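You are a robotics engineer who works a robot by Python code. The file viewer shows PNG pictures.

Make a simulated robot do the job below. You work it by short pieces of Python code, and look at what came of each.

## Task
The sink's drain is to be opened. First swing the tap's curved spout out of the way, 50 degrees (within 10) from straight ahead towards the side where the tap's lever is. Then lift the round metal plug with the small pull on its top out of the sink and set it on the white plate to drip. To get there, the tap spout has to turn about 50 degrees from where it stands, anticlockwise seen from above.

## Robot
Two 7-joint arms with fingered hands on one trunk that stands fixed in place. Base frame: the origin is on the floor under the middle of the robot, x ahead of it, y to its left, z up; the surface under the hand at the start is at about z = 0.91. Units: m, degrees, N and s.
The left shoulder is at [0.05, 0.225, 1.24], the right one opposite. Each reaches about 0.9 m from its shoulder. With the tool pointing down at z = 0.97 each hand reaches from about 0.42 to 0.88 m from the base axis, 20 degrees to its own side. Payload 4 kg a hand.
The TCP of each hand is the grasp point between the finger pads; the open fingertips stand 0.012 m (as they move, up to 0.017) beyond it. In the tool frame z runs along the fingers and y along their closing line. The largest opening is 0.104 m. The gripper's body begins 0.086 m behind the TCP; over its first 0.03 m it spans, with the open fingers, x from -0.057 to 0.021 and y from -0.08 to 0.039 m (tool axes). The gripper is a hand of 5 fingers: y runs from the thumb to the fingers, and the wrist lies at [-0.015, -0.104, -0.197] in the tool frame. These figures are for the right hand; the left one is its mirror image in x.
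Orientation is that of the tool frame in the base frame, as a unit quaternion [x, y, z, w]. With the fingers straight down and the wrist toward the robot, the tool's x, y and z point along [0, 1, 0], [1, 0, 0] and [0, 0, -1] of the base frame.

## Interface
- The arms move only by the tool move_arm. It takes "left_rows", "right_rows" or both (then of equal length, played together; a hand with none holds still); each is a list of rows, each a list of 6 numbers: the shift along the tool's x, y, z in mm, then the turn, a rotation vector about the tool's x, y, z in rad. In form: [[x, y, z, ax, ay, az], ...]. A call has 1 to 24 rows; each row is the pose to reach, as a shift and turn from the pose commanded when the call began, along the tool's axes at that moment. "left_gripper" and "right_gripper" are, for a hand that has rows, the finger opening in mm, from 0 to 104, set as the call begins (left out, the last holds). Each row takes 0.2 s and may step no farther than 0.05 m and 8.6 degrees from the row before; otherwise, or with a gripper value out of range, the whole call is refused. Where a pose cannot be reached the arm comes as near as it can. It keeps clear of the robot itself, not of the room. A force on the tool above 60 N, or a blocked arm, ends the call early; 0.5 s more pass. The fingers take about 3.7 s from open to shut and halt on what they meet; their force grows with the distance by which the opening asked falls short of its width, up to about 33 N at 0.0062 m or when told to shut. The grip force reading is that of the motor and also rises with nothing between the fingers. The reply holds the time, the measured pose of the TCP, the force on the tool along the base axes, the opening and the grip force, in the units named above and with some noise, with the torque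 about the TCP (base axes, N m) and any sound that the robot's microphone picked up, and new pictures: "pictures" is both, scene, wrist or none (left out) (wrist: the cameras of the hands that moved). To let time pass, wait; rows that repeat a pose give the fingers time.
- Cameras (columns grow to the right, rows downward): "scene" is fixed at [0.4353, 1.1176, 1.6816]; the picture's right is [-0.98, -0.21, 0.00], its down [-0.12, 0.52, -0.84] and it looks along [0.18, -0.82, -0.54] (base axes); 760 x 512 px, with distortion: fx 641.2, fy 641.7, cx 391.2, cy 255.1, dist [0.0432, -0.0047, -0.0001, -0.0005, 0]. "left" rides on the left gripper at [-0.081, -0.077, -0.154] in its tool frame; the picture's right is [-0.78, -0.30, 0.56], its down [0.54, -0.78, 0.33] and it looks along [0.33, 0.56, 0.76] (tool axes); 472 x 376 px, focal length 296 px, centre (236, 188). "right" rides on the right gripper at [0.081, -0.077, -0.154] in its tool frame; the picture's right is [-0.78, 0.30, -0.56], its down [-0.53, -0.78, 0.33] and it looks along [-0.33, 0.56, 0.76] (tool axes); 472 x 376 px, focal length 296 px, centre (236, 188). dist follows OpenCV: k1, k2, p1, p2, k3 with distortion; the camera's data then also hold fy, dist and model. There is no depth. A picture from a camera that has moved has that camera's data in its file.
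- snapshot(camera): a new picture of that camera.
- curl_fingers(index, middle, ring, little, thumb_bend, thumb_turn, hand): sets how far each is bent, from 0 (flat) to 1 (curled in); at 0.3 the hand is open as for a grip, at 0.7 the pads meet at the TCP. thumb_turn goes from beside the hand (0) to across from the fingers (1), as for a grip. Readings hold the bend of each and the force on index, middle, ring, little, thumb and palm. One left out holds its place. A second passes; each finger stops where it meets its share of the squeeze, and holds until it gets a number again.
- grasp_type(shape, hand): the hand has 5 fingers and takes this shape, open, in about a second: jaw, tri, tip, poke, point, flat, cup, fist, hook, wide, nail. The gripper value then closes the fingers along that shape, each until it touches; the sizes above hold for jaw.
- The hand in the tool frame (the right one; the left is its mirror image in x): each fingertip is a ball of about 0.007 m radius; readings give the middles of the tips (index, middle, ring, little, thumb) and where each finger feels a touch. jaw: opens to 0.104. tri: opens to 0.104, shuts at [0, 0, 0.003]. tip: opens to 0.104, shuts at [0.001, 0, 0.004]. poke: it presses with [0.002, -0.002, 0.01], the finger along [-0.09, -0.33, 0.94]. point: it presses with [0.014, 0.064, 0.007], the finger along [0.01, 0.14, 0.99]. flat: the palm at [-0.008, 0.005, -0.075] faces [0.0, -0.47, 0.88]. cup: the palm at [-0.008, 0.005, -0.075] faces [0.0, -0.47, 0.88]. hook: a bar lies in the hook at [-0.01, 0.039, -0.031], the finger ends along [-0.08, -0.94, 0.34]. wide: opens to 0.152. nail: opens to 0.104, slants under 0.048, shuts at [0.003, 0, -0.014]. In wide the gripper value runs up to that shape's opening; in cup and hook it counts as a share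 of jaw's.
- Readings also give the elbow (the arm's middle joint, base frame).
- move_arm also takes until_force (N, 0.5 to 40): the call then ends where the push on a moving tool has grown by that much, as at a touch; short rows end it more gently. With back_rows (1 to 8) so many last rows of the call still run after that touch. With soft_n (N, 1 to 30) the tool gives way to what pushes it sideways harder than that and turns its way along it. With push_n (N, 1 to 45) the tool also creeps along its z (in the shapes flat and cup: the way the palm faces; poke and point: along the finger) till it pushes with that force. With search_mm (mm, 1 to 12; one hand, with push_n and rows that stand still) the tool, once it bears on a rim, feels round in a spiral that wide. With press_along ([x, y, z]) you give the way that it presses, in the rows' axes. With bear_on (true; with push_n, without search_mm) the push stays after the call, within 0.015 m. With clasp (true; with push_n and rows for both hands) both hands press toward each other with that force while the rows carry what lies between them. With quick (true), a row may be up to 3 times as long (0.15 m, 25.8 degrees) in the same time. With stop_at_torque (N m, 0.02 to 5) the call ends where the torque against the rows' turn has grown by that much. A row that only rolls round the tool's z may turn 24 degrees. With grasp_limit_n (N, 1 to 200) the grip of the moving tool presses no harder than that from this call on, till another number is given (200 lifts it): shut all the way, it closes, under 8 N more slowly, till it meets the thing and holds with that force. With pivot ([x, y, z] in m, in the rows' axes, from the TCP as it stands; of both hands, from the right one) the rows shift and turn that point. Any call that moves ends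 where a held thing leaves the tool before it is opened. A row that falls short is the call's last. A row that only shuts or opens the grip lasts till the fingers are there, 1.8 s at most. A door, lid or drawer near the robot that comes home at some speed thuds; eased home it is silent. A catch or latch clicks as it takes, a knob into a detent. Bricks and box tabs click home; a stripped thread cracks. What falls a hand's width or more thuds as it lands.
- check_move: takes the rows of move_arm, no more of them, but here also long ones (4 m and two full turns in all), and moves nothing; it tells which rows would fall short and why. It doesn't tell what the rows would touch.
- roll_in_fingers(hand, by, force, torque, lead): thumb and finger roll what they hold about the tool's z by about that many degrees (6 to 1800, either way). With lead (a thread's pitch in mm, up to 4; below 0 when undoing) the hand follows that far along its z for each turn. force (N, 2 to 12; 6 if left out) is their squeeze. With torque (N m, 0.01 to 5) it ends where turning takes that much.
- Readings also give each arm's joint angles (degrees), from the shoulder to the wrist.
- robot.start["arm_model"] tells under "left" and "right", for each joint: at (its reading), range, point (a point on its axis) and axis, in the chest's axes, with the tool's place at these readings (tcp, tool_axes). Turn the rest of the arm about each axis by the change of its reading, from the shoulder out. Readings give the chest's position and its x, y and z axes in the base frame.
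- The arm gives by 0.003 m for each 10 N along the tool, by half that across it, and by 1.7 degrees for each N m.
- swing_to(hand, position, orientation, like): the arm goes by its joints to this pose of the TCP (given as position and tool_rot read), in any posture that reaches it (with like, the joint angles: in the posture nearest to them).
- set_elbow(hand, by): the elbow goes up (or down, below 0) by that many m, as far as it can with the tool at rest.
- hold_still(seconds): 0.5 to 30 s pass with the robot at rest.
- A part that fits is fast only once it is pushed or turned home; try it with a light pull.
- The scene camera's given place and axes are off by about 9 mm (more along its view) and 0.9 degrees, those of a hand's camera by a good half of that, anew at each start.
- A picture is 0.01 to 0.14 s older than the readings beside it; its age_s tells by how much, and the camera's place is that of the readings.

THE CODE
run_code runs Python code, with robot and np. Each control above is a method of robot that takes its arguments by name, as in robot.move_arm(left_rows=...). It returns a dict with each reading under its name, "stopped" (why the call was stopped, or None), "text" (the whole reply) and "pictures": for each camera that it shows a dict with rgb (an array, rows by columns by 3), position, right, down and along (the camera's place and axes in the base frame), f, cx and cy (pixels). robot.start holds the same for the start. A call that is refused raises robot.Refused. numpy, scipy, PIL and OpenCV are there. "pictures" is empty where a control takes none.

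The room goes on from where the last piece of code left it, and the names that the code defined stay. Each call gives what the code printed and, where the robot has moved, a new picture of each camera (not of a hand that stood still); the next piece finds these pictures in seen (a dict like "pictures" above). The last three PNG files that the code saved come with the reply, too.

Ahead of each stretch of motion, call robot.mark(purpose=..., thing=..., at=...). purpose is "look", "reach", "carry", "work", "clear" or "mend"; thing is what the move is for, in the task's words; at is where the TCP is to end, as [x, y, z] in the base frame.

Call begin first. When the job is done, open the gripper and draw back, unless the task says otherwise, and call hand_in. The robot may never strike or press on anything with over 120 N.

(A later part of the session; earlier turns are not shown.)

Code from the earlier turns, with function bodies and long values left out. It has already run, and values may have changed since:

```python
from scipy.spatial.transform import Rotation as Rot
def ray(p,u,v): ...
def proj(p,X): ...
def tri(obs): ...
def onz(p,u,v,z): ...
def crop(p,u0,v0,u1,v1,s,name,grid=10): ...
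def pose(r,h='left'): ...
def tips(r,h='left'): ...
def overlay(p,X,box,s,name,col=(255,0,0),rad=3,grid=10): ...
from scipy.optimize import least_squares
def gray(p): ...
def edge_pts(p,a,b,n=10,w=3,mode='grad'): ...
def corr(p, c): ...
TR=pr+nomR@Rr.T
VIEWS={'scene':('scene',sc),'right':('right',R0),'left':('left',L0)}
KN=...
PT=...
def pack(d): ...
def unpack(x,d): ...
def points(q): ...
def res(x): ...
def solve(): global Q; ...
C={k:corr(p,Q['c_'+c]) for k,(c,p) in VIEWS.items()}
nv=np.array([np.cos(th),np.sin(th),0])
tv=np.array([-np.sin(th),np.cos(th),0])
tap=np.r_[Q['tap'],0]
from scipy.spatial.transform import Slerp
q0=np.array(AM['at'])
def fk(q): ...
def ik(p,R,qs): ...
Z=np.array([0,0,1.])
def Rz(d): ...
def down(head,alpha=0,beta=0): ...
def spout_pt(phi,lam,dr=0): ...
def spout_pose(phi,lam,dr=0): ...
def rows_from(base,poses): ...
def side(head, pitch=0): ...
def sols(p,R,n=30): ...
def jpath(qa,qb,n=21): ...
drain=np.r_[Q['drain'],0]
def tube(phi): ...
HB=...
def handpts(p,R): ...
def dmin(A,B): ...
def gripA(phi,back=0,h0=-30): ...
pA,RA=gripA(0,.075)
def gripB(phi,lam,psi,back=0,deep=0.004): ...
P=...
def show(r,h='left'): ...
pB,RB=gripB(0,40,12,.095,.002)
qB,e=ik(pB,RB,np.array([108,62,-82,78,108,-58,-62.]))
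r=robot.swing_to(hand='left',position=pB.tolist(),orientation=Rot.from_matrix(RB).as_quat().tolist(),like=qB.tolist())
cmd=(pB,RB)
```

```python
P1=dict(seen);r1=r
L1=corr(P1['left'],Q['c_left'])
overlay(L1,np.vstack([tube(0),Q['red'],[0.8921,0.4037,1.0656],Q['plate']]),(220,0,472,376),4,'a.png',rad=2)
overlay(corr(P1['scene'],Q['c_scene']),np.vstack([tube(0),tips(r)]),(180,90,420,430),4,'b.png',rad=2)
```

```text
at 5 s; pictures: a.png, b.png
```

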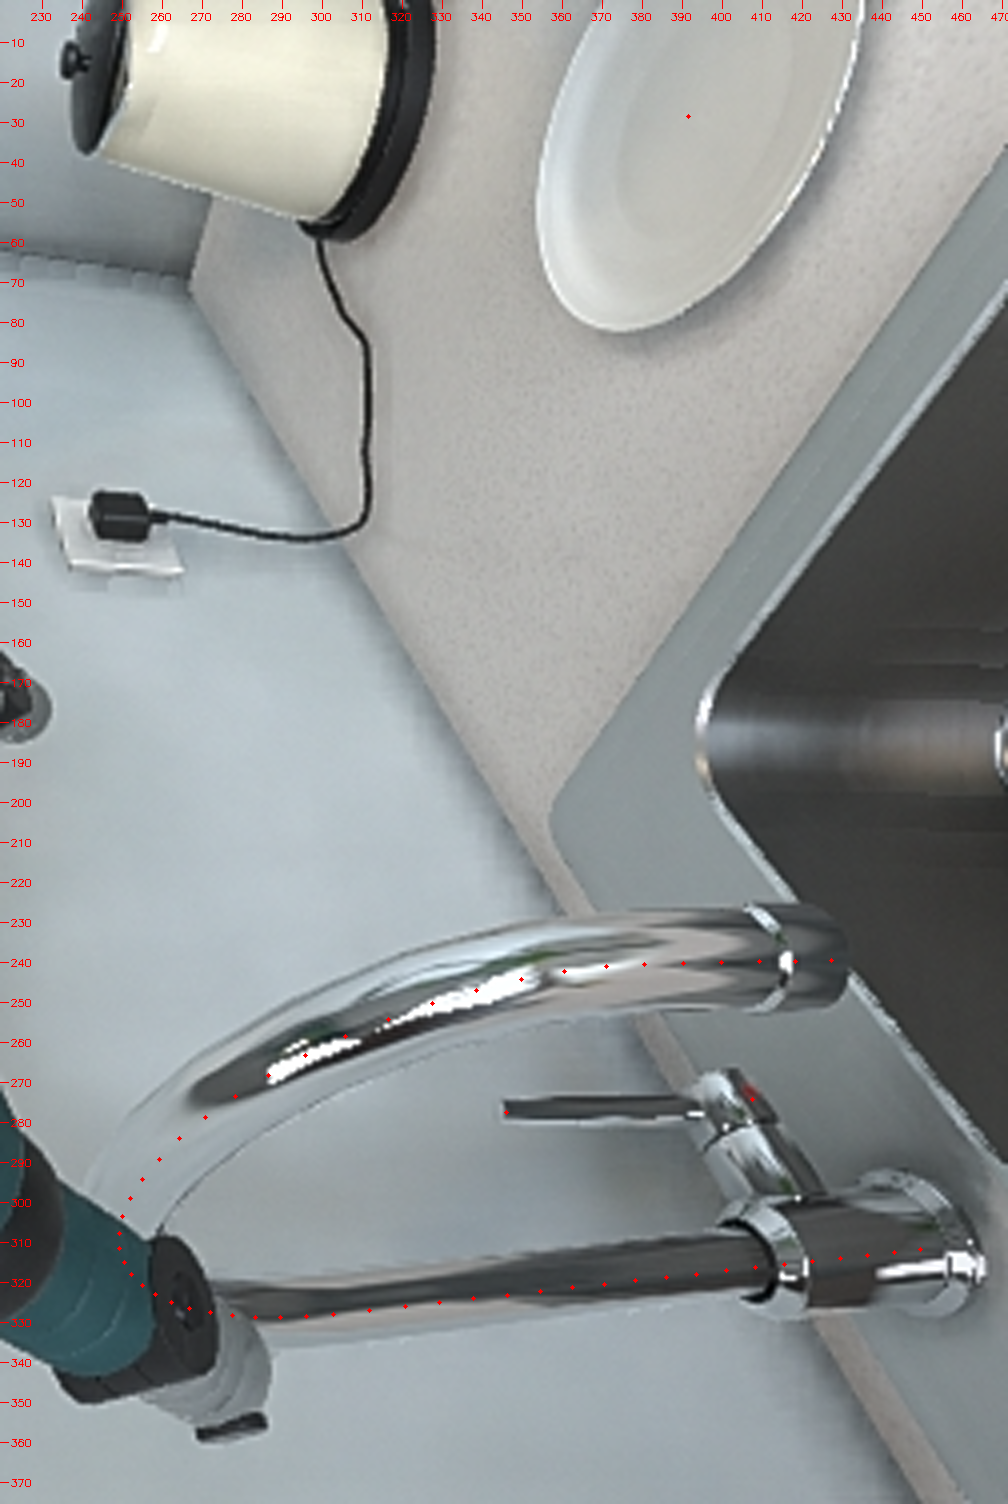

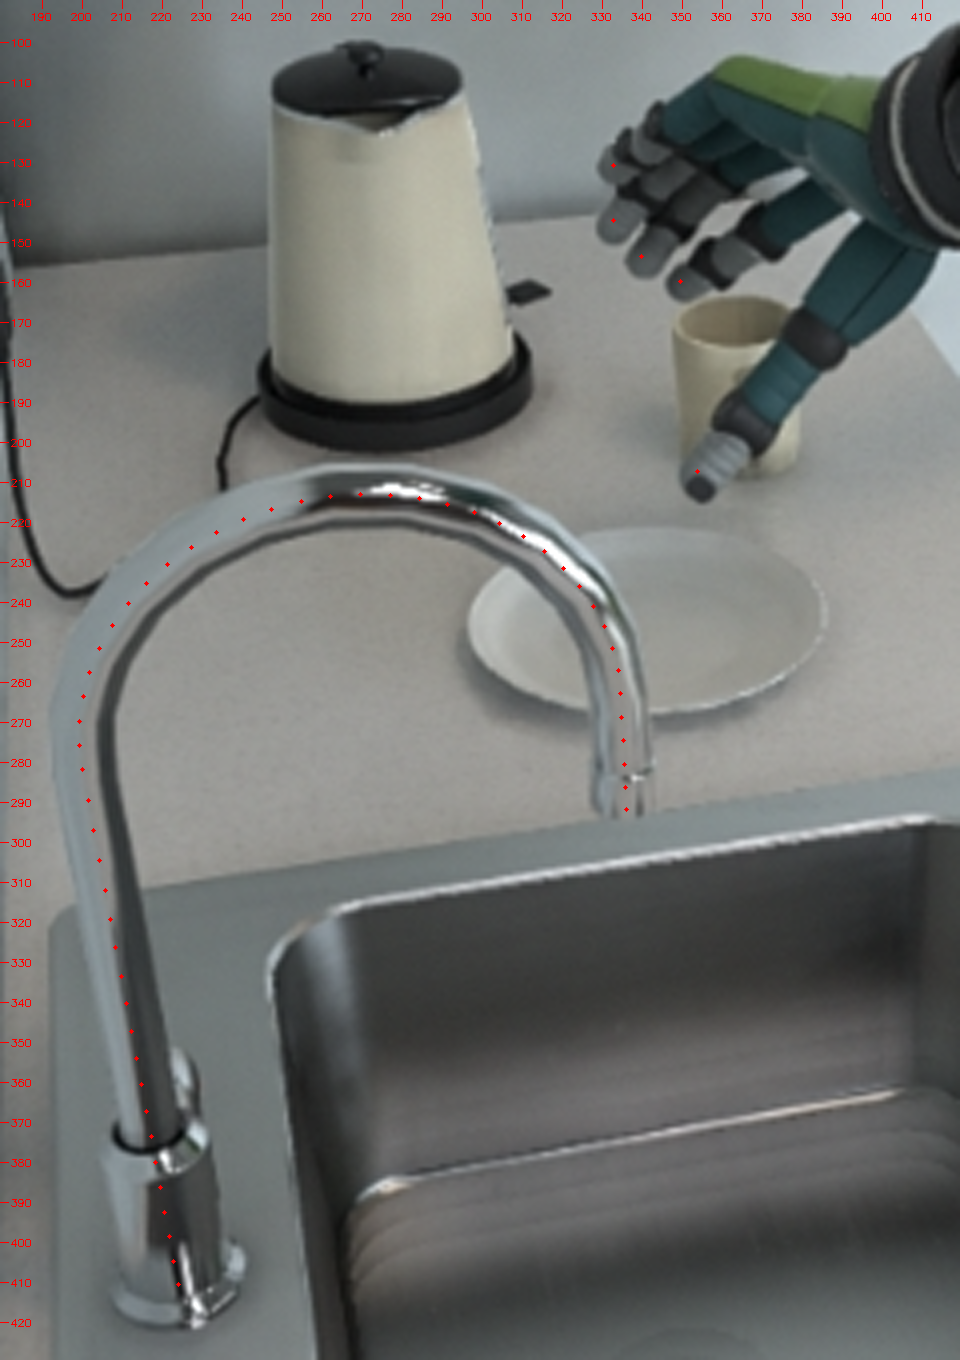

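```python
def ease(n): 
    s=np.arange(1,n+1)/n;return .5*s+.5*(3*s**2-2*s**3)
def line(a,b,n):
    sl=Slerp([0,1],Rot.from_matrix([a[1],b[1]]))
    return [(a[0]+(b[0]-a[0])*s,sl(min(s,1)).as_matrix()) for s in ease(n)]
def go(poses,**kw):
    global cmd
    r=robot.move_arm(left_rows=rows_from(cmd,poses),**kw)
    cmd=poses[-1] if r['stopped'] is None else pose(r)
    return r
G=gripB(0,40,12,0,.003)
r=go(line(cmd,G,9),left_gripper=45);show(r)
if r['stopped'] is None:
    r=go([cmd],left_gripper=0,grasp_limit_n=12);show(r)
print(G[0])
```

```text
stopped None t 6.7
  position [0.7256, 0.3882, 1.2347]
  tool_rot [0.915, 0.194, 0.354, 0.013]
  ft_force [-0.2, 0.5, 0.1]
  torque [0.02, 0.03, 0.0]
  grip_width 0.0451
  gripper_force 0.0
  finger forces [0.0, 0.0, 0.0, 0.0, 0.0, 0.1]
  fingertips [[-0.0066, 0.0301, 0.0045], [0.0109, 0.0284, 0.0049], [0.027, 0.0308, 0.0], [0.0418, 0.0317, -0.0124], [-0.0003, -0.0305, 0.0024]]
  joint angles [102.9, 56.8, -87.3, 67.1, 116.2, -49.9, -76.1]
  elbow [0.254, 0.5059, 1.2876]
  ["left joints allow a turn about the tool's z of: [100.0, -30.0]"]
stopped None t 8.8
  position [0.7256, 0.3873, 1.2317]
  tool_rot [0.915, 0.192, 0.355, 0.012]
  ft_force [2.0, 1.4, 0.8]
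  torque [0.05, -0.04, -0.1]
  grip_width 0.0164
  gripper_force 11.9
  finger forces [3.8, 3.3, 2.6, 0.0, 10.8, 0.1]
  fingertips [[-0.006, 0.0145, 0.0033], [0.0125, 0.0138, 0.0042], [0.0276, 0.0161, 0.0], [0.0426, 0.0123, -0.0119], [-0.0002, -0.0162, 0.003]]
  joint angles [102.7, 56.8, -87.2, 67.1, 116.3, -49.8, -76.4]
  elbow [0.2531, 0.505, 1.29]
  ["left joints allow a turn about the tool's z of: [100.0, -30.0]"]
[0.7244 0.3881 1.2334]
at 9 s; pictures: scene, left
```

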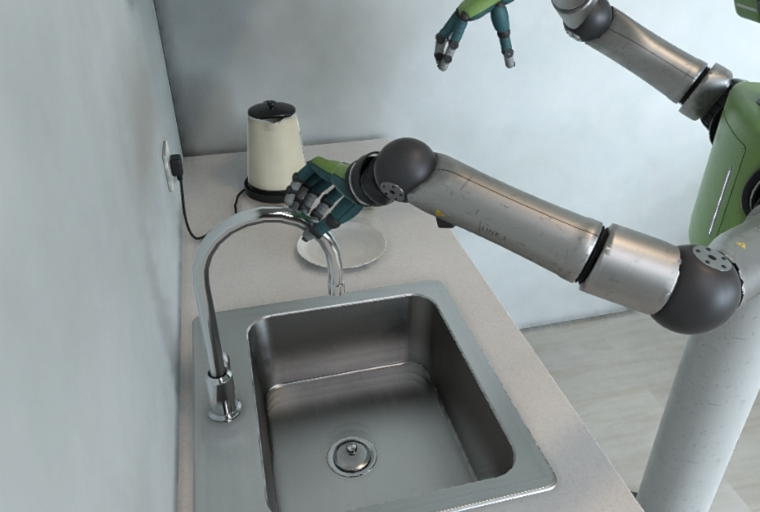

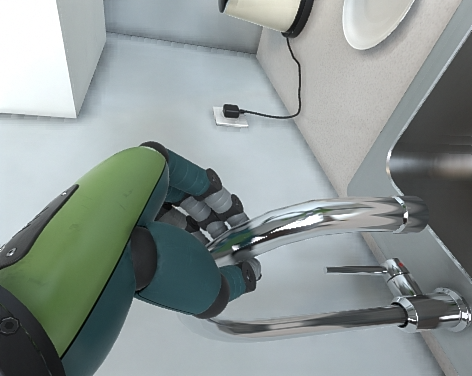

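```python
P2=dict(seen);r2=r
arc=[gripB(50.5*s,40,12,0,.003) for s in ease(18)]
ck=robot.check_move(left_rows=rows_from(cmd,arc))['text'];print(ck)
if 'fall short' not in ck.split('\n')[0] or 'no row' in ck:
    robot.mark(purpose='work',thing="tap's curved spout",at=arc[-1][0].tolist())
    r=go(arc,until_force=25);show(r)
print(arc[-1][0])
```

```text
every row is in reach
left fingertips at the last pose, as now bent (base frame): [[0.846, 0.301, 1.229], [0.849, 0.314, 1.24], [0.852, 0.324, 1.254], [0.847, 0.33, 1.272], [0.819, 0.315, 1.229]]
stopped None t 15.3
  position [0.8331, 0.3079, 1.2323]
  tool_rot [0.746, 0.564, 0.325, -0.141]
  ft_force [1.3, 1.4, -0.1]
  torque [0.03, 0.0, -0.06]
  grip_width 0.0161
  gripper_force 12.1
  finger forces [4.4, 3.4, 2.4, 0.1, 10.0, 0.0]
  fingertips [[-0.006, 0.0145, 0.0033], [0.0125, 0.0138, 0.0042], [0.0275, 0.0146, 0.0001], [0.0426, 0.0123, -0.0119], [0.0002, -0.0153, 0.0029]]
  joint angles [109.2, 23.5, -108.2, 48.0, 64.5, -51.7, 7.0]
  elbow [0.363, 0.3465, 1.3373]
  ["left joints allow a turn about the tool's z of: [30.0, -70.0]"]
[0.8331 0.3082 1.2334]
at 15 s; pictures: scene, left
```

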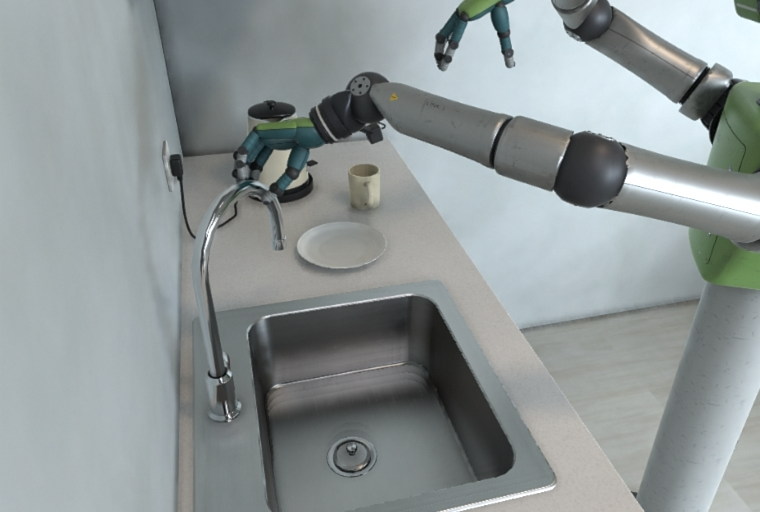

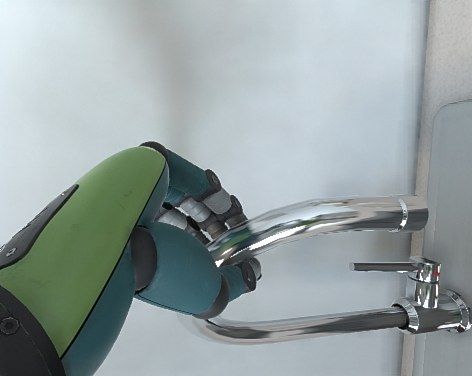

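```python
P3=dict(seen);r3=r
s3=corr(P3['scene'],Q['c_scene'])
overlay(s3,np.vstack([tube(40)[-12:],tube(50),tube(60)[-12:]]),(180,150,330,280),7,'a.png',rad=2)
overlay(corr(P3['left'],Q['c_left']),np.vstack([tube(50),Q['red'],[0.8921,0.4037,1.0656]]),(180,170,472,376),4,'b.png',rad=2)
back=gripB(50.5,40,12,.055,.003)
hover=(np.array([.665,.37,1.0]),down(-15,13))
def bez(pts,Ra,Rb,n,rs=0):
    from math import comb
    pts=np.array(pts);m=len(pts)-1;sl=Slerp([0,1],Rot.from_matrix([Ra,Rb]))
    T=np.linspace(0,1,200);Cv=sum(comb(m,i)*((1-T)**(m-i)*T**i)[:,None]*pts[i] for i in range(m+1))
    Ls=np.r_[0,np.cumsum(np.linalg.norm(np.diff(Cv,axis=0),axis=1))];Ls/=Ls[-1]
    return [(np.array([np.interp(s,Ls,Cv[:,k]) for k in range(3)]),sl(np.clip((s-rs)/(1-rs),0,1)).as_matrix()) for s in ease(n)]
path=bez([cmd[0],cmd[0]-cmd[1][:,2]*.16,[.64,.28,1.30],[.65,.37,1.15],hover[0]],cmd[1],hover[1],20,.15)
q=np.array(r['left_joint angles'])
HB0=HB.copy()
HB=np.array([[x,y,z] for x in(-.015,.017,.05) for y,z in((-.04,.011),(-.023,.011),(.023,.011),(.04,.011),(.06,-.03),(-.055,-.03),(.05,-.07),(-.06,-.07))]+[[-.081,-.077,-.154],[0,0,-.08]])
for p,R in path:
    q,e=ik(p,R,q);J=fk(q)[2];print(p,round(dmin(handpts(p,R),tube(50)),3),round(dmin(np.vstack([handpts(p,R),np.linspace(J[3],J[5],8)]),TR),3),q.round())
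print(robot.check_move(left_rows=rows_from(cmd,path))['text'])
```

```text
[0.8283 0.3006 1.2434] 0.022 0.19 [ 110.   23. -108.   49.   64.  -53.    8.]
[0.821  0.2916 1.2554] 0.028 0.176 [ 112.   23. -108.   51.   64.  -55.    9.]
[0.8104 0.2821 1.2686] 0.039 0.159 [ 114.   24. -108.   54.   64.  -57.   10.]
[0.7951 0.2732 1.2815] 0.055 0.141 [ 116.   25. -108.   58.   64.  -60.   12.]
[0.774  0.2674 1.2911] 0.072 0.128 [ 118.   28. -107.   64.   65.  -62.   14.]
[0.7485 0.2675 1.2927] 0.082 0.125 [ 120.   32. -106.   71.   66.  -64.   17.]
[0.7237 0.2742 1.2841] 0.088 0.135 [ 121.   37. -106.   78.   66.  -65.   20.]
[0.7033 0.2849 1.2679] 0.092 0.153 [ 121.   42. -106.   84.   66.  -64.   23.]
[0.6876 0.2973 1.247 ] 0.099 0.175 [ 120.   47. -106.   89.   66.  -63.   24.]
[0.676  0.31   1.2232] 0.106 0.199 [ 118.   51. -106.   92.   66.  -60.   26.]
[0.6679 0.3221 1.1978] 0.11 0.222 [ 117.   55. -106.   95.   66.  -57.   26.]
[0.6626 0.3333 1.1716] 0.118 0.245 [ 114.   58. -107.   96.   67.  -54.   26.]
[0.6596 0.3431 1.1452] 0.124 0.268 [ 112.   60. -107.   96.   67.  -50.   26.]
[0.6583 0.3514 1.1193] 0.128 0.289 [ 109.   62. -108.   96.   68.  -46.   26.]
[0.6583 0.3581 1.0944] 0.13 0.309 [ 107.   63. -109.   95.   69.  -42.   25.]
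[0.6592 0.3631 1.0709] 0.132 0.327 [ 104.   64. -109.   93.   71.  -38.   24.]
[0.6606 0.3666 1.0492] 0.134 0.343 [ 102.   64. -109.   92.   73.  -34.   23.]
[0.6621 0.3687 1.0299] 0.138 0.358 [ 100.   64. -110.   90.   75.  -31.   21.]
[0.6637 0.3697 1.0134] 0.143 0.369 [  98.   63. -110.   88.   78.  -28.   19.]
[0.665 0.37  1.   ] 0.148 0.379 [  96.   63. -110.   87.   80.  -26.   18.]
every row is in reach
left fingertips at the last pose, as now bent (base frame): [[0.677, 0.36, 1.0], [0.682, 0.377, 0.999], [0.686, 0.393, 1.003], [0.685, 0.409, 1.014], [0.651, 0.374, 0.994]]
at 15 s; pictures: scene, a.png, b.png
```

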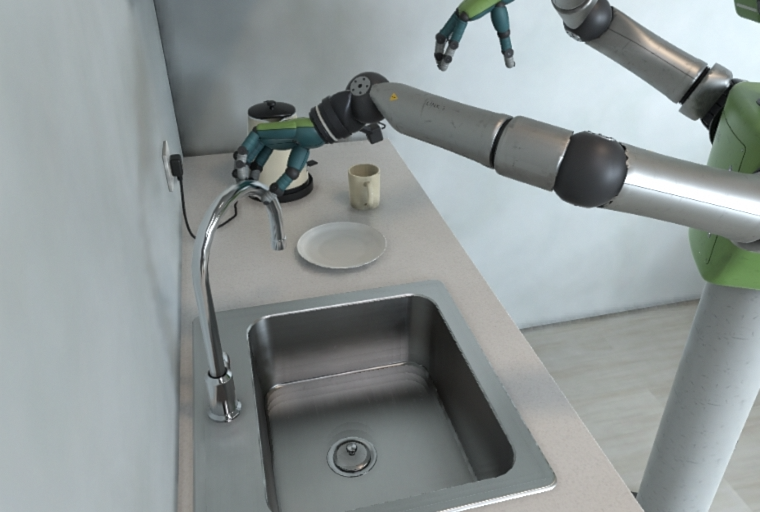

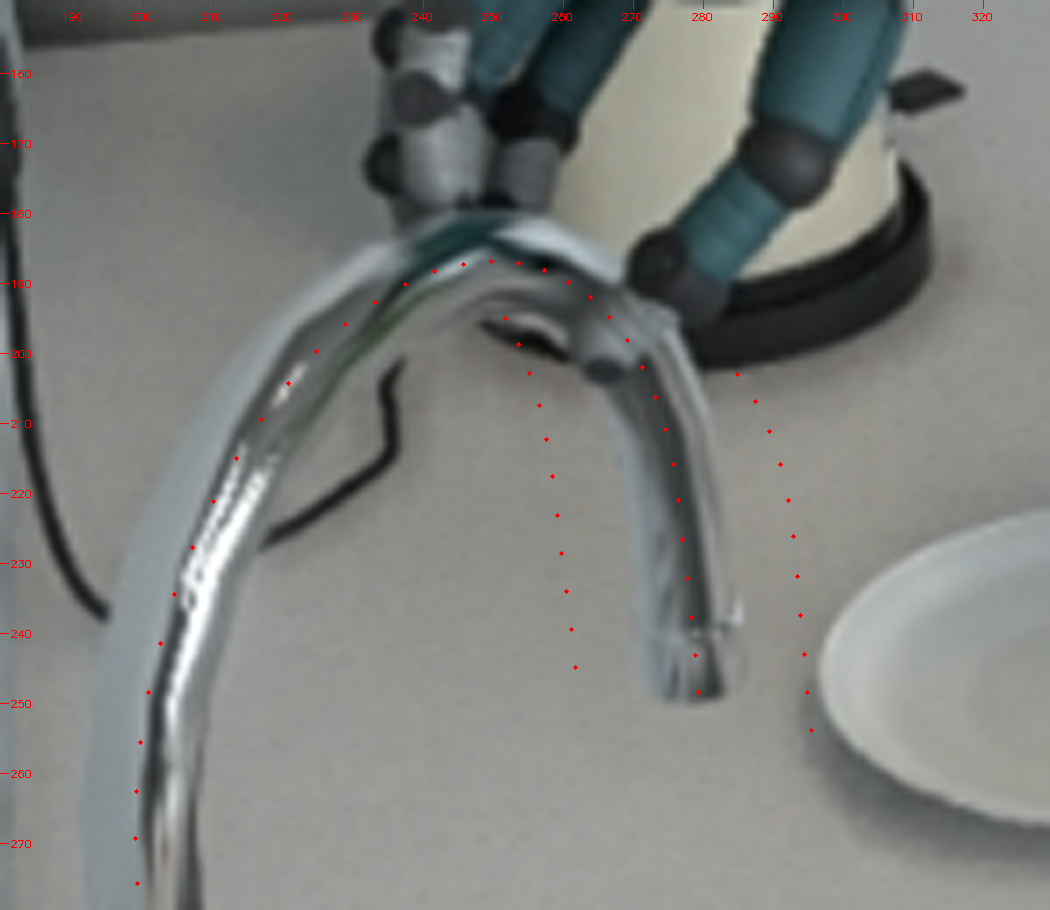

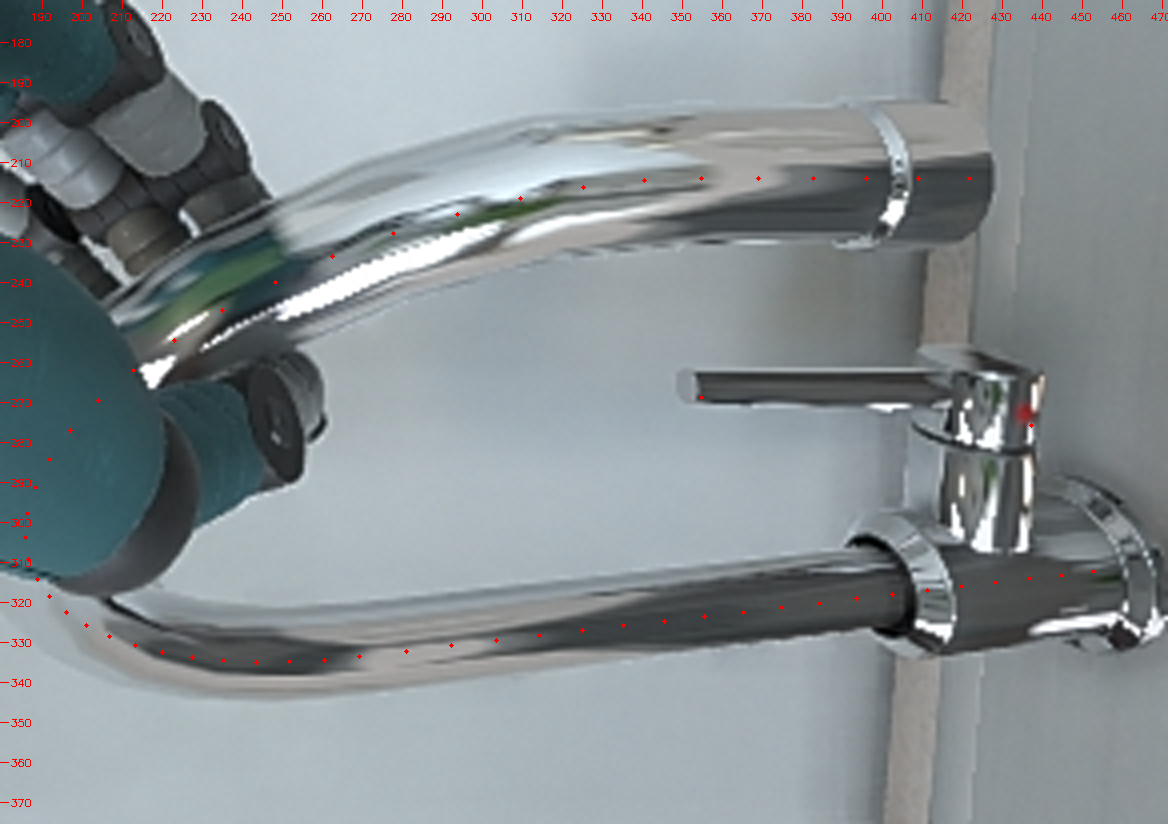

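```python
hover=(np.array([.678,.367,.87]),down(-15,13))
path=bez([cmd[0],cmd[0]-cmd[1][:,2]*.17,[.63,.31,1.32],[.65,.38,1.10],hover[0]],cmd[1],hover[1],24,.12)
print([float(round(dmin(handpts(p,R),tube(50)),3)) for p,R in path])
ck=robot.check_move(left_rows=rows_from(cmd,path))['text'];print(ck)
assert ck.startswith('every row')
robot.mark(purpose='clear',thing="tap's curved spout",at=cmd[0].tolist())
r=go([cmd],left_gripper=48);show(r)
robot.mark(purpose='reach',thing="round metal plug",at=[.6825,.366,.762])
r=go(path,left_gripper=80);show(r)
```

```text
[0.022, 0.028, 0.04, 0.057, 0.073, 0.083, 0.088, 0.092, 0.097, 0.104, 0.106, 0.114, 0.12, 0.123, 0.125, 0.13, 0.138, 0.151, 0.15, 0.147, 0.144, 0.141, 0.139, 0.137]
every row is in reach
left fingertips at the last pose, as now bent (base frame): [[0.69, 0.358, 0.87], [0.695, 0.374, 0.869], [0.699, 0.39, 0.873], [0.698, 0.406, 0.884], [0.664, 0.371, 0.864]]
stopped None t 17.5
  position [0.8323, 0.3084, 1.232]
  tool_rot [0.745, 0.565, 0.325, -0.139]
  ft_force [-0.7, -1.0, -0.7]
  torque [-0.02, -0.03, 0.05]
  grip_width 0.0478
  gripper_force 0.1
  finger forces [0.0, 0.0, 0.0, 0.1, 0.0, 0.0]
  fingertips [[-0.0059, 0.0311, 0.0051], [0.0107, 0.031, 0.0041], [0.0286, 0.0304, 0.0011], [0.0428, 0.0333, -0.0121], [-0.0004, -0.0324, 0.0038]]
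  joint angles [109.2, 23.6, -108.1, 48.2, 64.4, -51.8, 7.2]
  elbow [0.3599, 0.3468, 1.3432]
  ["left joints allow a turn about the tool's z of: [30.0, -70.0]"]
stopped None t 22.8
  position [0.6787, 0.3667, 0.87]
  tool_rot [0.791, 0.602, 0.069, 0.088]
  ft_force [0.2, 0.2, -0.1]
  torque [0.0, 0.01, 0.02]
  grip_width 0.0791
  gripper_force 0.0
  finger forces [0.0, 0.0, 0.0, 0.0, 0.1, 0.0]
  fingertips [[-0.006, 0.0465, 0.0039], [0.0113, 0.0473, 0.0042], [0.0276, 0.0472, 0.0008], [0.0429, 0.0477, -0.0135], [-0.0001, -0.0471, 0.0034]]
  joint angles [85.5, 53.5, -119.0, 74.6, 72.3, -9.0, 27.0]
  elbow [0.2722, 0.4964, 1.2135]
  ["left joints allow a turn about the tool's z of: [0.0, -150.0]"]
at 23 s; pictures: scene, left
```

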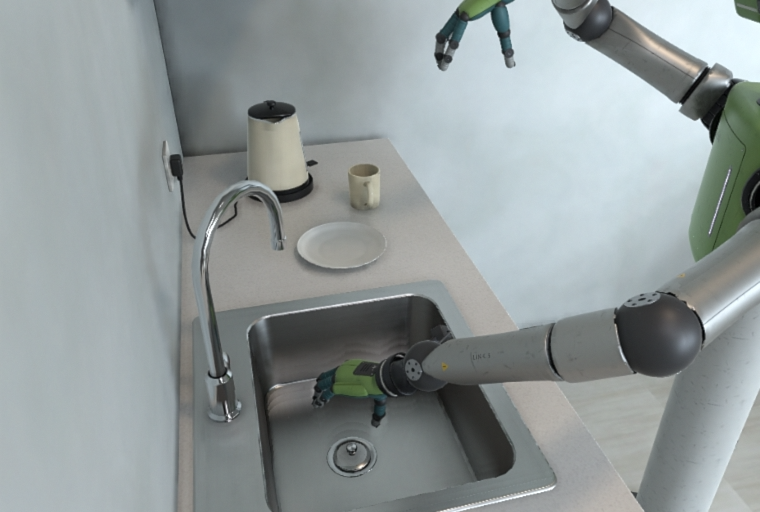

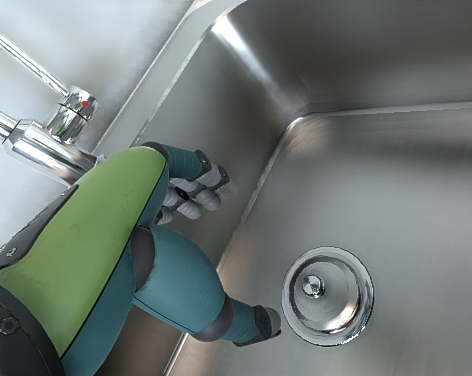

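```python
P4=dict(seen);r4=r
L4=corr(P4['left'],Q['c_left']);s4=corr(P4['scene'],Q['c_scene'])
def circ(c,rad,n=36): 
    a=np.linspace(0,2*np.pi,n,endpoint=False);return np.array(c)+rad*np.stack([np.cos(a),np.sin(a),0*a],1)
PP=points(Q)
overlay(L4,np.vstack([PP['knob'],circ(PP['ring'],.046)]),(270,235,385,355),9,'a.png',rad=2,grid=5)
overlay(s4,np.vstack([tips(r),PP['knob'],circ(PP['ring'],.046)]),(300,360,400,485),9,'b.png',rad=2,grid=5)
overlay(L4,np.vstack([tips(r),Q['red']]),(0,80,300,376),4,'c.png',rad=2)
print(proj(L4,np.vstack([PP['knob'],PP['ring'],Q['red']])))
```

```text
[[310.7223 286.0965]
 [322.5852 293.6554]
 [ 80.1809 101.0571]]
at 23 s; pictures: a.png, b.png, c.png
```

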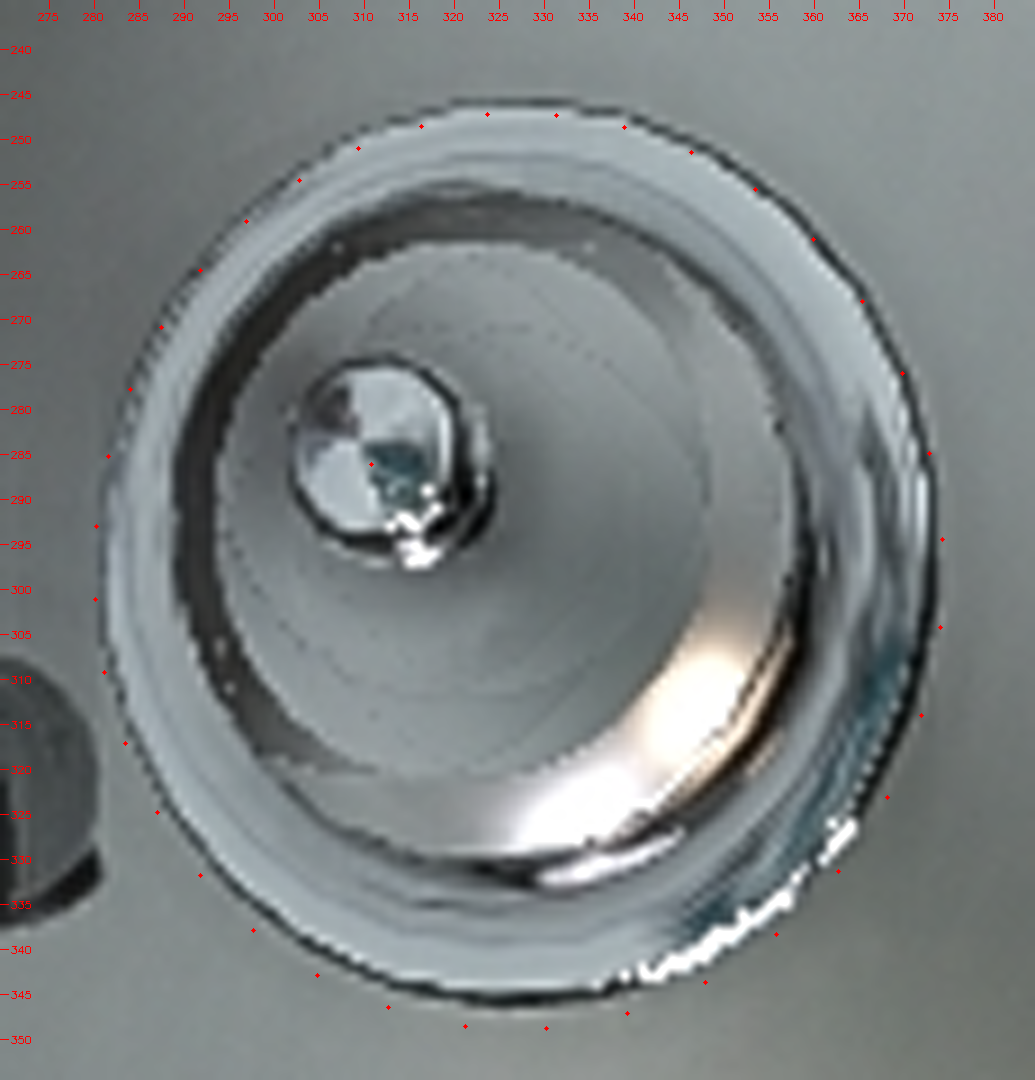

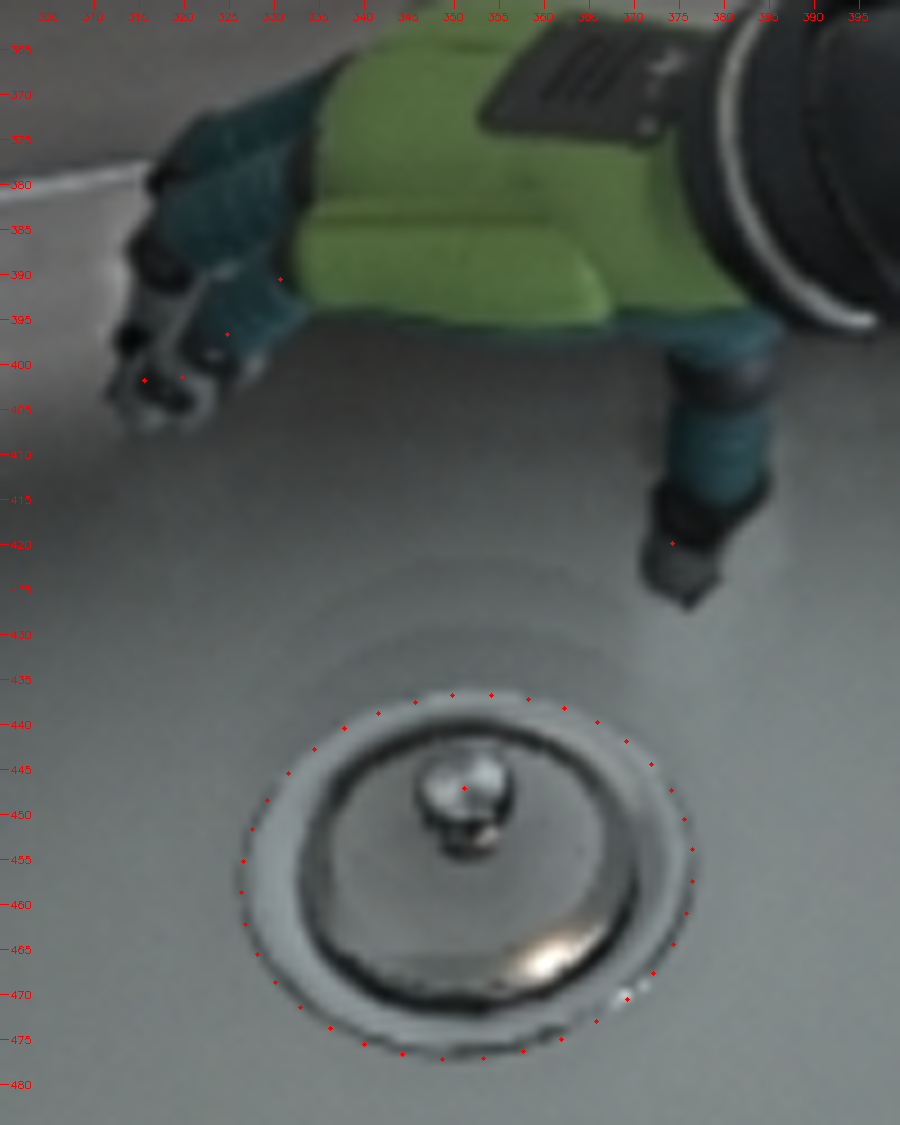

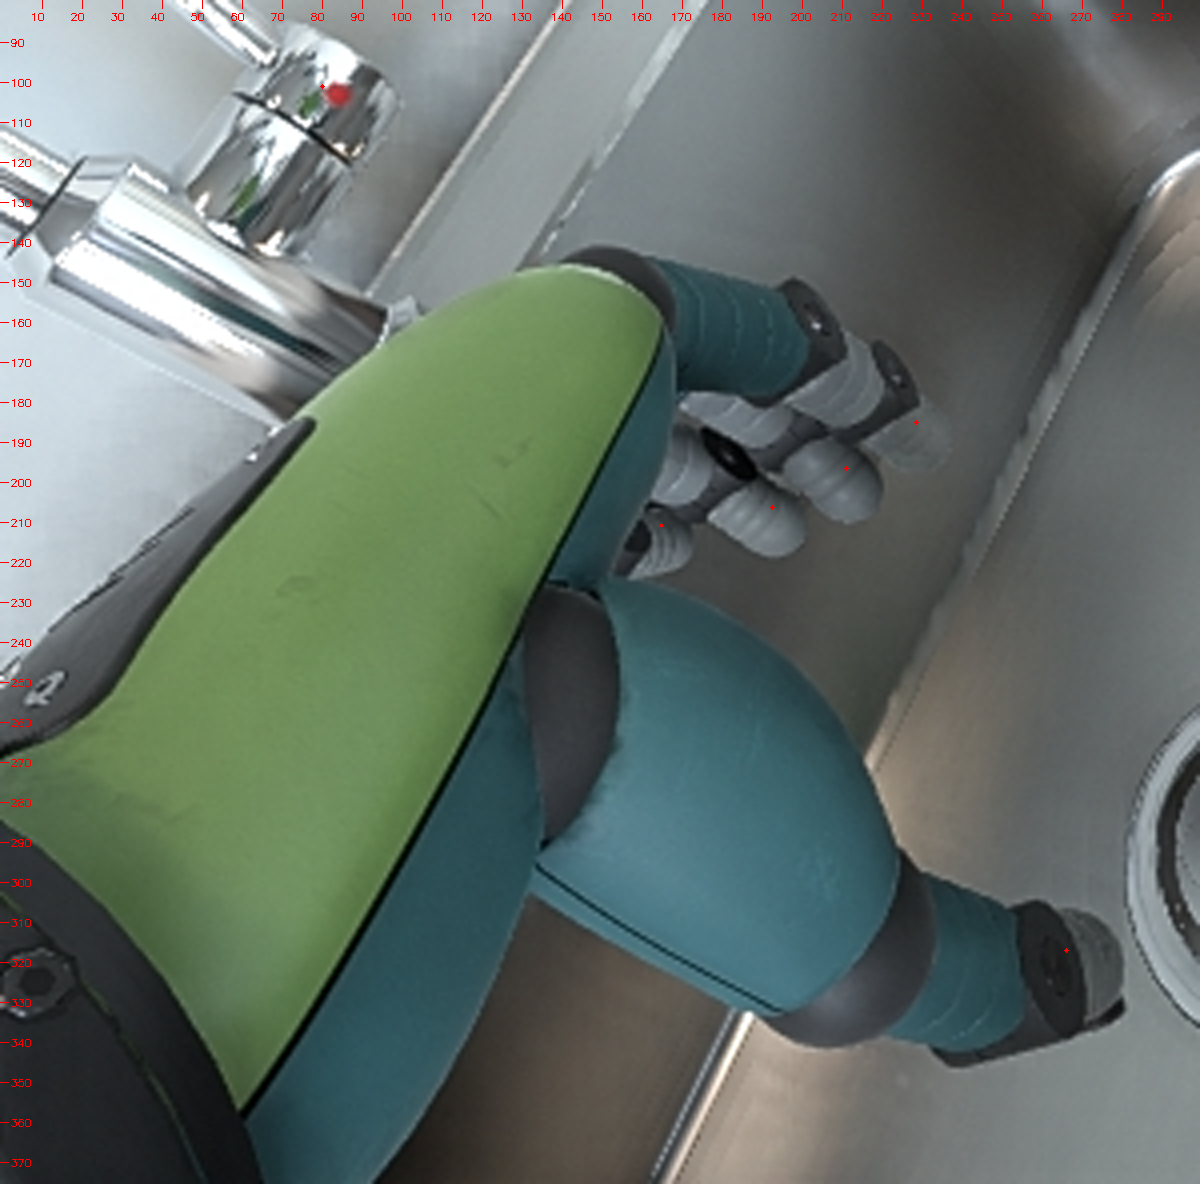

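```python
VIEWS.update({'L1':('left',P1['left']),'L3':('left',P3['left']),'L4':('left',P4['left'])})
PT=[p for p in PT if p[0]!='knob']
PT+=[('knob','scene',351.2,446.3,.6),('knob','right',21.5,136.2,.6),('knob','left',332.6,176,.6),('knob','L4',310.3,283.7,.8),('ring','L4',322.7,292,.8),
 ('red','L1',407.3,272.3,1),('red','L3',435.5,272.5,1),('red','L4',84,102.7,1),
 ('lev','left',249,32,1),('lev','L1',345.5,276.7,1),('lev','L3',351,265.8,1),('aer','L1',409.5,238.8,1.5),('collar','L1',405.5,315,1.5),('collar','L3',398,316,1.5)]
T1=tips(r1);T4=tips(r4)
KN+=[('scene',T1[4],354.5,208.5,1),('scene',T1[0],350.5,159.8,1),('scene',T1[1],340.7,154.3,1),('scene',T1[2],333,145.5,1),('scene',T4[4],375,421.3,1),
 ('L4',T4[0],228,189,1.5),('L4',T4[1],211,201,1.5),('L4',T4[2],192.3,210,1.5)]
par={k:v.copy() for k,v in Q.items()};par['lev']=np.array([.892,.404,1.066])
f=solve()
C={k:corr(p,Q['c_'+c]) for k,(c,p) in VIEWS.items()};PP=points(Q)
for n,v,a,b,s in PT: print(n,v,(proj(C[v],PP[n])[0]-[a,b]).round(1),end='; ')
dx,dy=Q['drain']
# profile: radius/height of circles seen in L4
def fitcirc(cam,uv):
    g=lambda x:[np.linalg.norm(onz(cam,u,v,x[1])[:2]-[dx,dy])-x[0] for u,v in uv]
    f=least_squares(g,[.02,.75],x_scale=.01);return f.x,np.abs(f.fun).max()
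print()
print('ring',fitcirc(C['L4'],[(280.7,298),(327,245.7),(373.6,296),(327,346.3),(360,260.5),(295,333)]))
print('plug edge',fitcirc(C['L4'],[(288.5,291),(321,254.5),(359.5,295),(326,332.5),(349,266.5),(300,321)]))
print('plug top',fitcirc(C['L4'],[(293.5,290),(320,261),(348.5,290),(320,321)]))
print('knob top edge',fitcirc(C['L4'],[(302.3,284),(311,274.7),(320,284),(311,294.3)]))
print('knob low edge',fitcirc(C['L4'],[(324.5,287),(314,298),(321.5,294.5),(321,278.5),(307,295.5)]))
```

```text
cost 22.39543878127394 251
c_scene [-0.0035  0.0014 -0.0104 -0.0016 -0.007  -0.0096] +- [0.0029 0.0022 0.0025 0.0022 0.0029 0.0019]
c_left [-0.0014 -0.0043 -0.0069 -0.0009  0.0027  0.0036] +- [0.0007 0.0009 0.0012 0.0023 0.0019 0.0023]
c_right [-0.0055 -0.0011  0.0018 -0.0011  0.0026 -0.004 ] +- [0.001  0.001  0.0018 0.0026 0.0025 0.0028]
th [0.4905] +- [0.0031]
zc [0.9079] +- [0.0016]
rim_right [-0.2705] +- [0.003]
rim_back [1.0304] +- [0.0018]
rim_front [0.5203] +- [0.0012]
cnt_front [0.4287] +- [0.0012]
drain [0.684  0.3647] +- [0.0012 0.0008]
zk [0.7623 0.7357] +- [0.0021 0.0022]
tap [0.8653 0.4621] +- [0.0014 0.0012]
zcol [0.9932] +- [0.0018]
red [0.8781 0.4031 0.9606] +- [0.0016 0.0011 0.0013]
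aer [0.6956 0.3711 1.1299] +- [0.0017 0.0012 0.002 ]
plate [ 0.82   -0.0485  0.9268] +- [0.0034 0.0056 0.0045]
lev [0.8961 0.4031 1.0652] +- [0.0022 0.0018 0.0025]
theta [28.1054]
ring scene [ 0.1 -0.1]; ring right [0.1 0.2]; ring left [-0.2  0. ]; base scene [-0.4 -0.3]; base right [-0.  -0.1]; base left [-0.4  0. ]; collar scene [0.4 0. ]; collar right [ 0.  -0.4]; red right [0.3 0.2]; red left [0.1 0. ]; aer scene [0.5 1.4]; aer right [-0.5  0.5]; aer left [-0.2  0.1]; plate scene [0.3 0.2]; plate right [ 1.4 -0.9]; knob scene [-0.2  0.1]; knob right [-0.3  0.2]; knob left [ 0.2 -0.6]; knob L4 [-0.2  0.2]; ring L4 [ 0.1 -0. ]; red L1 [-1.  1.]; red L3 [0.6 0.3]; red L4 [-0.2  0.1]; lev left [-0.3 -0.3]; lev L1 [-1.3  0.5]; lev L3 [1.6 0. ]; aer L1 [-1.3 -0.1]; collar L1 [-0.7  0.1]; collar L3 [1.1 0. ]; 
ring (array([0.0461, 0.7362]), np.float64(0.0002328294512883855))
plug edge (array([0.0353, 0.7391]), np.float64(0.0008601241862824377))
plug top (array([0.0273, 0.7435]), np.float64(0.0003544548971189908))
knob top edge (array([0.0087, 0.7607]), np.float64(9.467200683711471e-05))
knob low edge (array([0.0102, 0.7546]), np.float64(0.0005568549645804943))
at 23 s; pictures: none, as the robot has not moved
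```

```python
knob=np.array([dx,dy,.757]);Rg=down(-15,9)
pg=knob-Rg@np.array([.002,-.0005,.0037])-Z*.001
plate=np.array([Q['plate'][0],Q['plate'][1],0])
test=[(pg+Z*.03,Rg),(pg,Rg),(pg+Z*.22,Rg),(plate+[-.01,.004,1.0],down(-15,13)),(plate+[-.01,.004,.945],down(-15,13))]
ck=robot.check_move(left_rows=rows_from(cmd,test))['text'];print(ck)
q,e=ik(pg,Rg,np.array(r['left_joint angles']));J=fk(q)[2];print(q.round(),e)
for X in list(np.linspace(J[5],J[3],6))+[pg+Rg@[-.081,-.077,-.154]]: print(round((X-knob)@nv,3),round((X-knob)@tv,3),round(X[2],3))
assert ck.startswith('every row')
robot.mark(purpose='reach',thing="round metal plug",at=pg.tolist())
r=robot.grasp_type(shape='tri',hand='left');show(r)
r=go(line(cmd,(pg+Z*.028,Rg),11),left_gripper=38);show(r)
```

```text
every row is in reach
left fingertips at the last pose, as now bent (base frame): [[0.853, -0.062, 0.952], [0.858, -0.046, 0.952], [0.862, -0.029, 0.955], [0.863, -0.014, 0.969], [0.765, -0.033, 0.931]]
[  81.   37. -139.   56.   70.    7.   46.] 0.033747457579832774
-0.089 0.101 0.938
-0.128 0.125 0.986
-0.166 0.149 1.034
-0.205 0.173 1.082
-0.244 0.197 1.13
-0.283 0.221 1.178
-0.13 0.008 0.9
stopped None t 23.7
  position [0.6786, 0.3669, 0.8701]
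  tool_rot [0.789, 0.604, 0.069, 0.087]
  ft_force [0.5, 0.5, -0.2]
  torque [0.02, 0.03, -0.03]
  grip_width 0.1034
  gripper_force 0.1
  finger forces [0.1, 0.0, 0.0, 0.0, 0.0, 0.0]
  fingertips [[-0.0093, 0.058, 0.003], [0.0076, 0.0568, 0.0044], [0.0245, -0.0073, -0.0503], [0.0369, -0.0102, -0.0564], [0.0001, -0.0585, 0.002]]
  joint angles [85.4, 53.6, -118.9, 74.7, 72.1, -9.1, 27.1]
  elbow [0.2736, 0.4938, 1.2135]
  []
stopped None t 26.3
  position [0.6813, 0.3619, 0.7873]
  tool_rot [0.79, 0.608, 0.048, 0.061]
  ft_force [0.1, -0.8, 0.4]
  torque [0.02, 0.0, 0.0]
  grip_width 0.0392
  gripper_force 0.0
  finger forces [0.0, 0.0, 0.1, 0.0, 0.1, 0.0]
  fingertips [[-0.0086, 0.0258, 0.0034], [0.0077, 0.0261, 0.0042], [0.025, -0.0068, -0.0557], [0.0357, -0.0076, -0.0617], [-0.0005, -0.0262, 0.0032]]
  joint angles [73.9, 45.6, -114.4, 61.0, 95.9, -7.4, 2.3]
  elbow [0.2941, 0.4588, 1.1607]
  ["left joints allow a turn about the tool's z of: [0.0, 0.0]"]
at 26 s; pictures: scene, left
```

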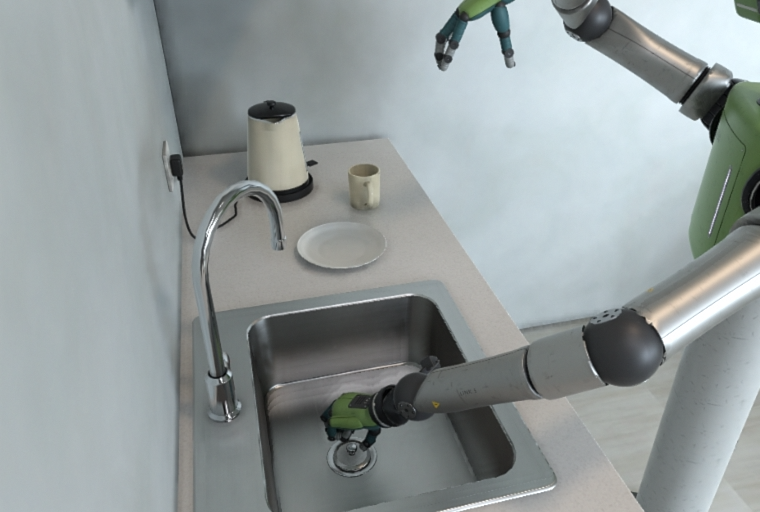

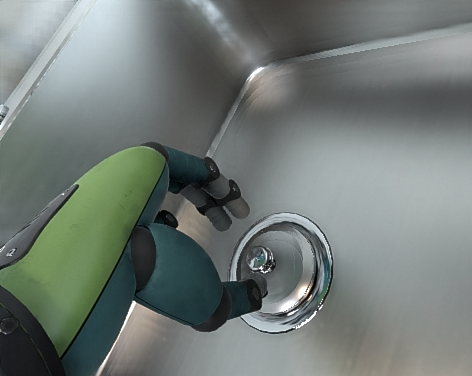

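```python
P5=dict(seen);r5=r
L5=corr(P5['left'],Q['c_left'])
overlay(L5,np.vstack([tips(r),PP['knob'],circ(PP['ring'],.0461),circ([dx,dy,.7607],.0087,12),circ([dx,dy,.7435],.0273)]),(205,190,340,340),7,'a.png',rad=2,grid=5)
crop(L5,238,238,288,286,18,'b.png',5)
overlay(corr(P5['scene'],Q['c_scene']),np.vstack([tips(r),PP['knob']]),(310,400,395,485),10,'c.png',rad=2,grid=5)
print(proj(L5,np.vstack([PP['knob'],PP['ring']])),cmd[0])
```

```text
[[256.0435 257.603 ]
 [274.93   267.4391]] [0.6834 0.3628 0.7877]
at 26 s; pictures: a.png, b.png, c.png
```

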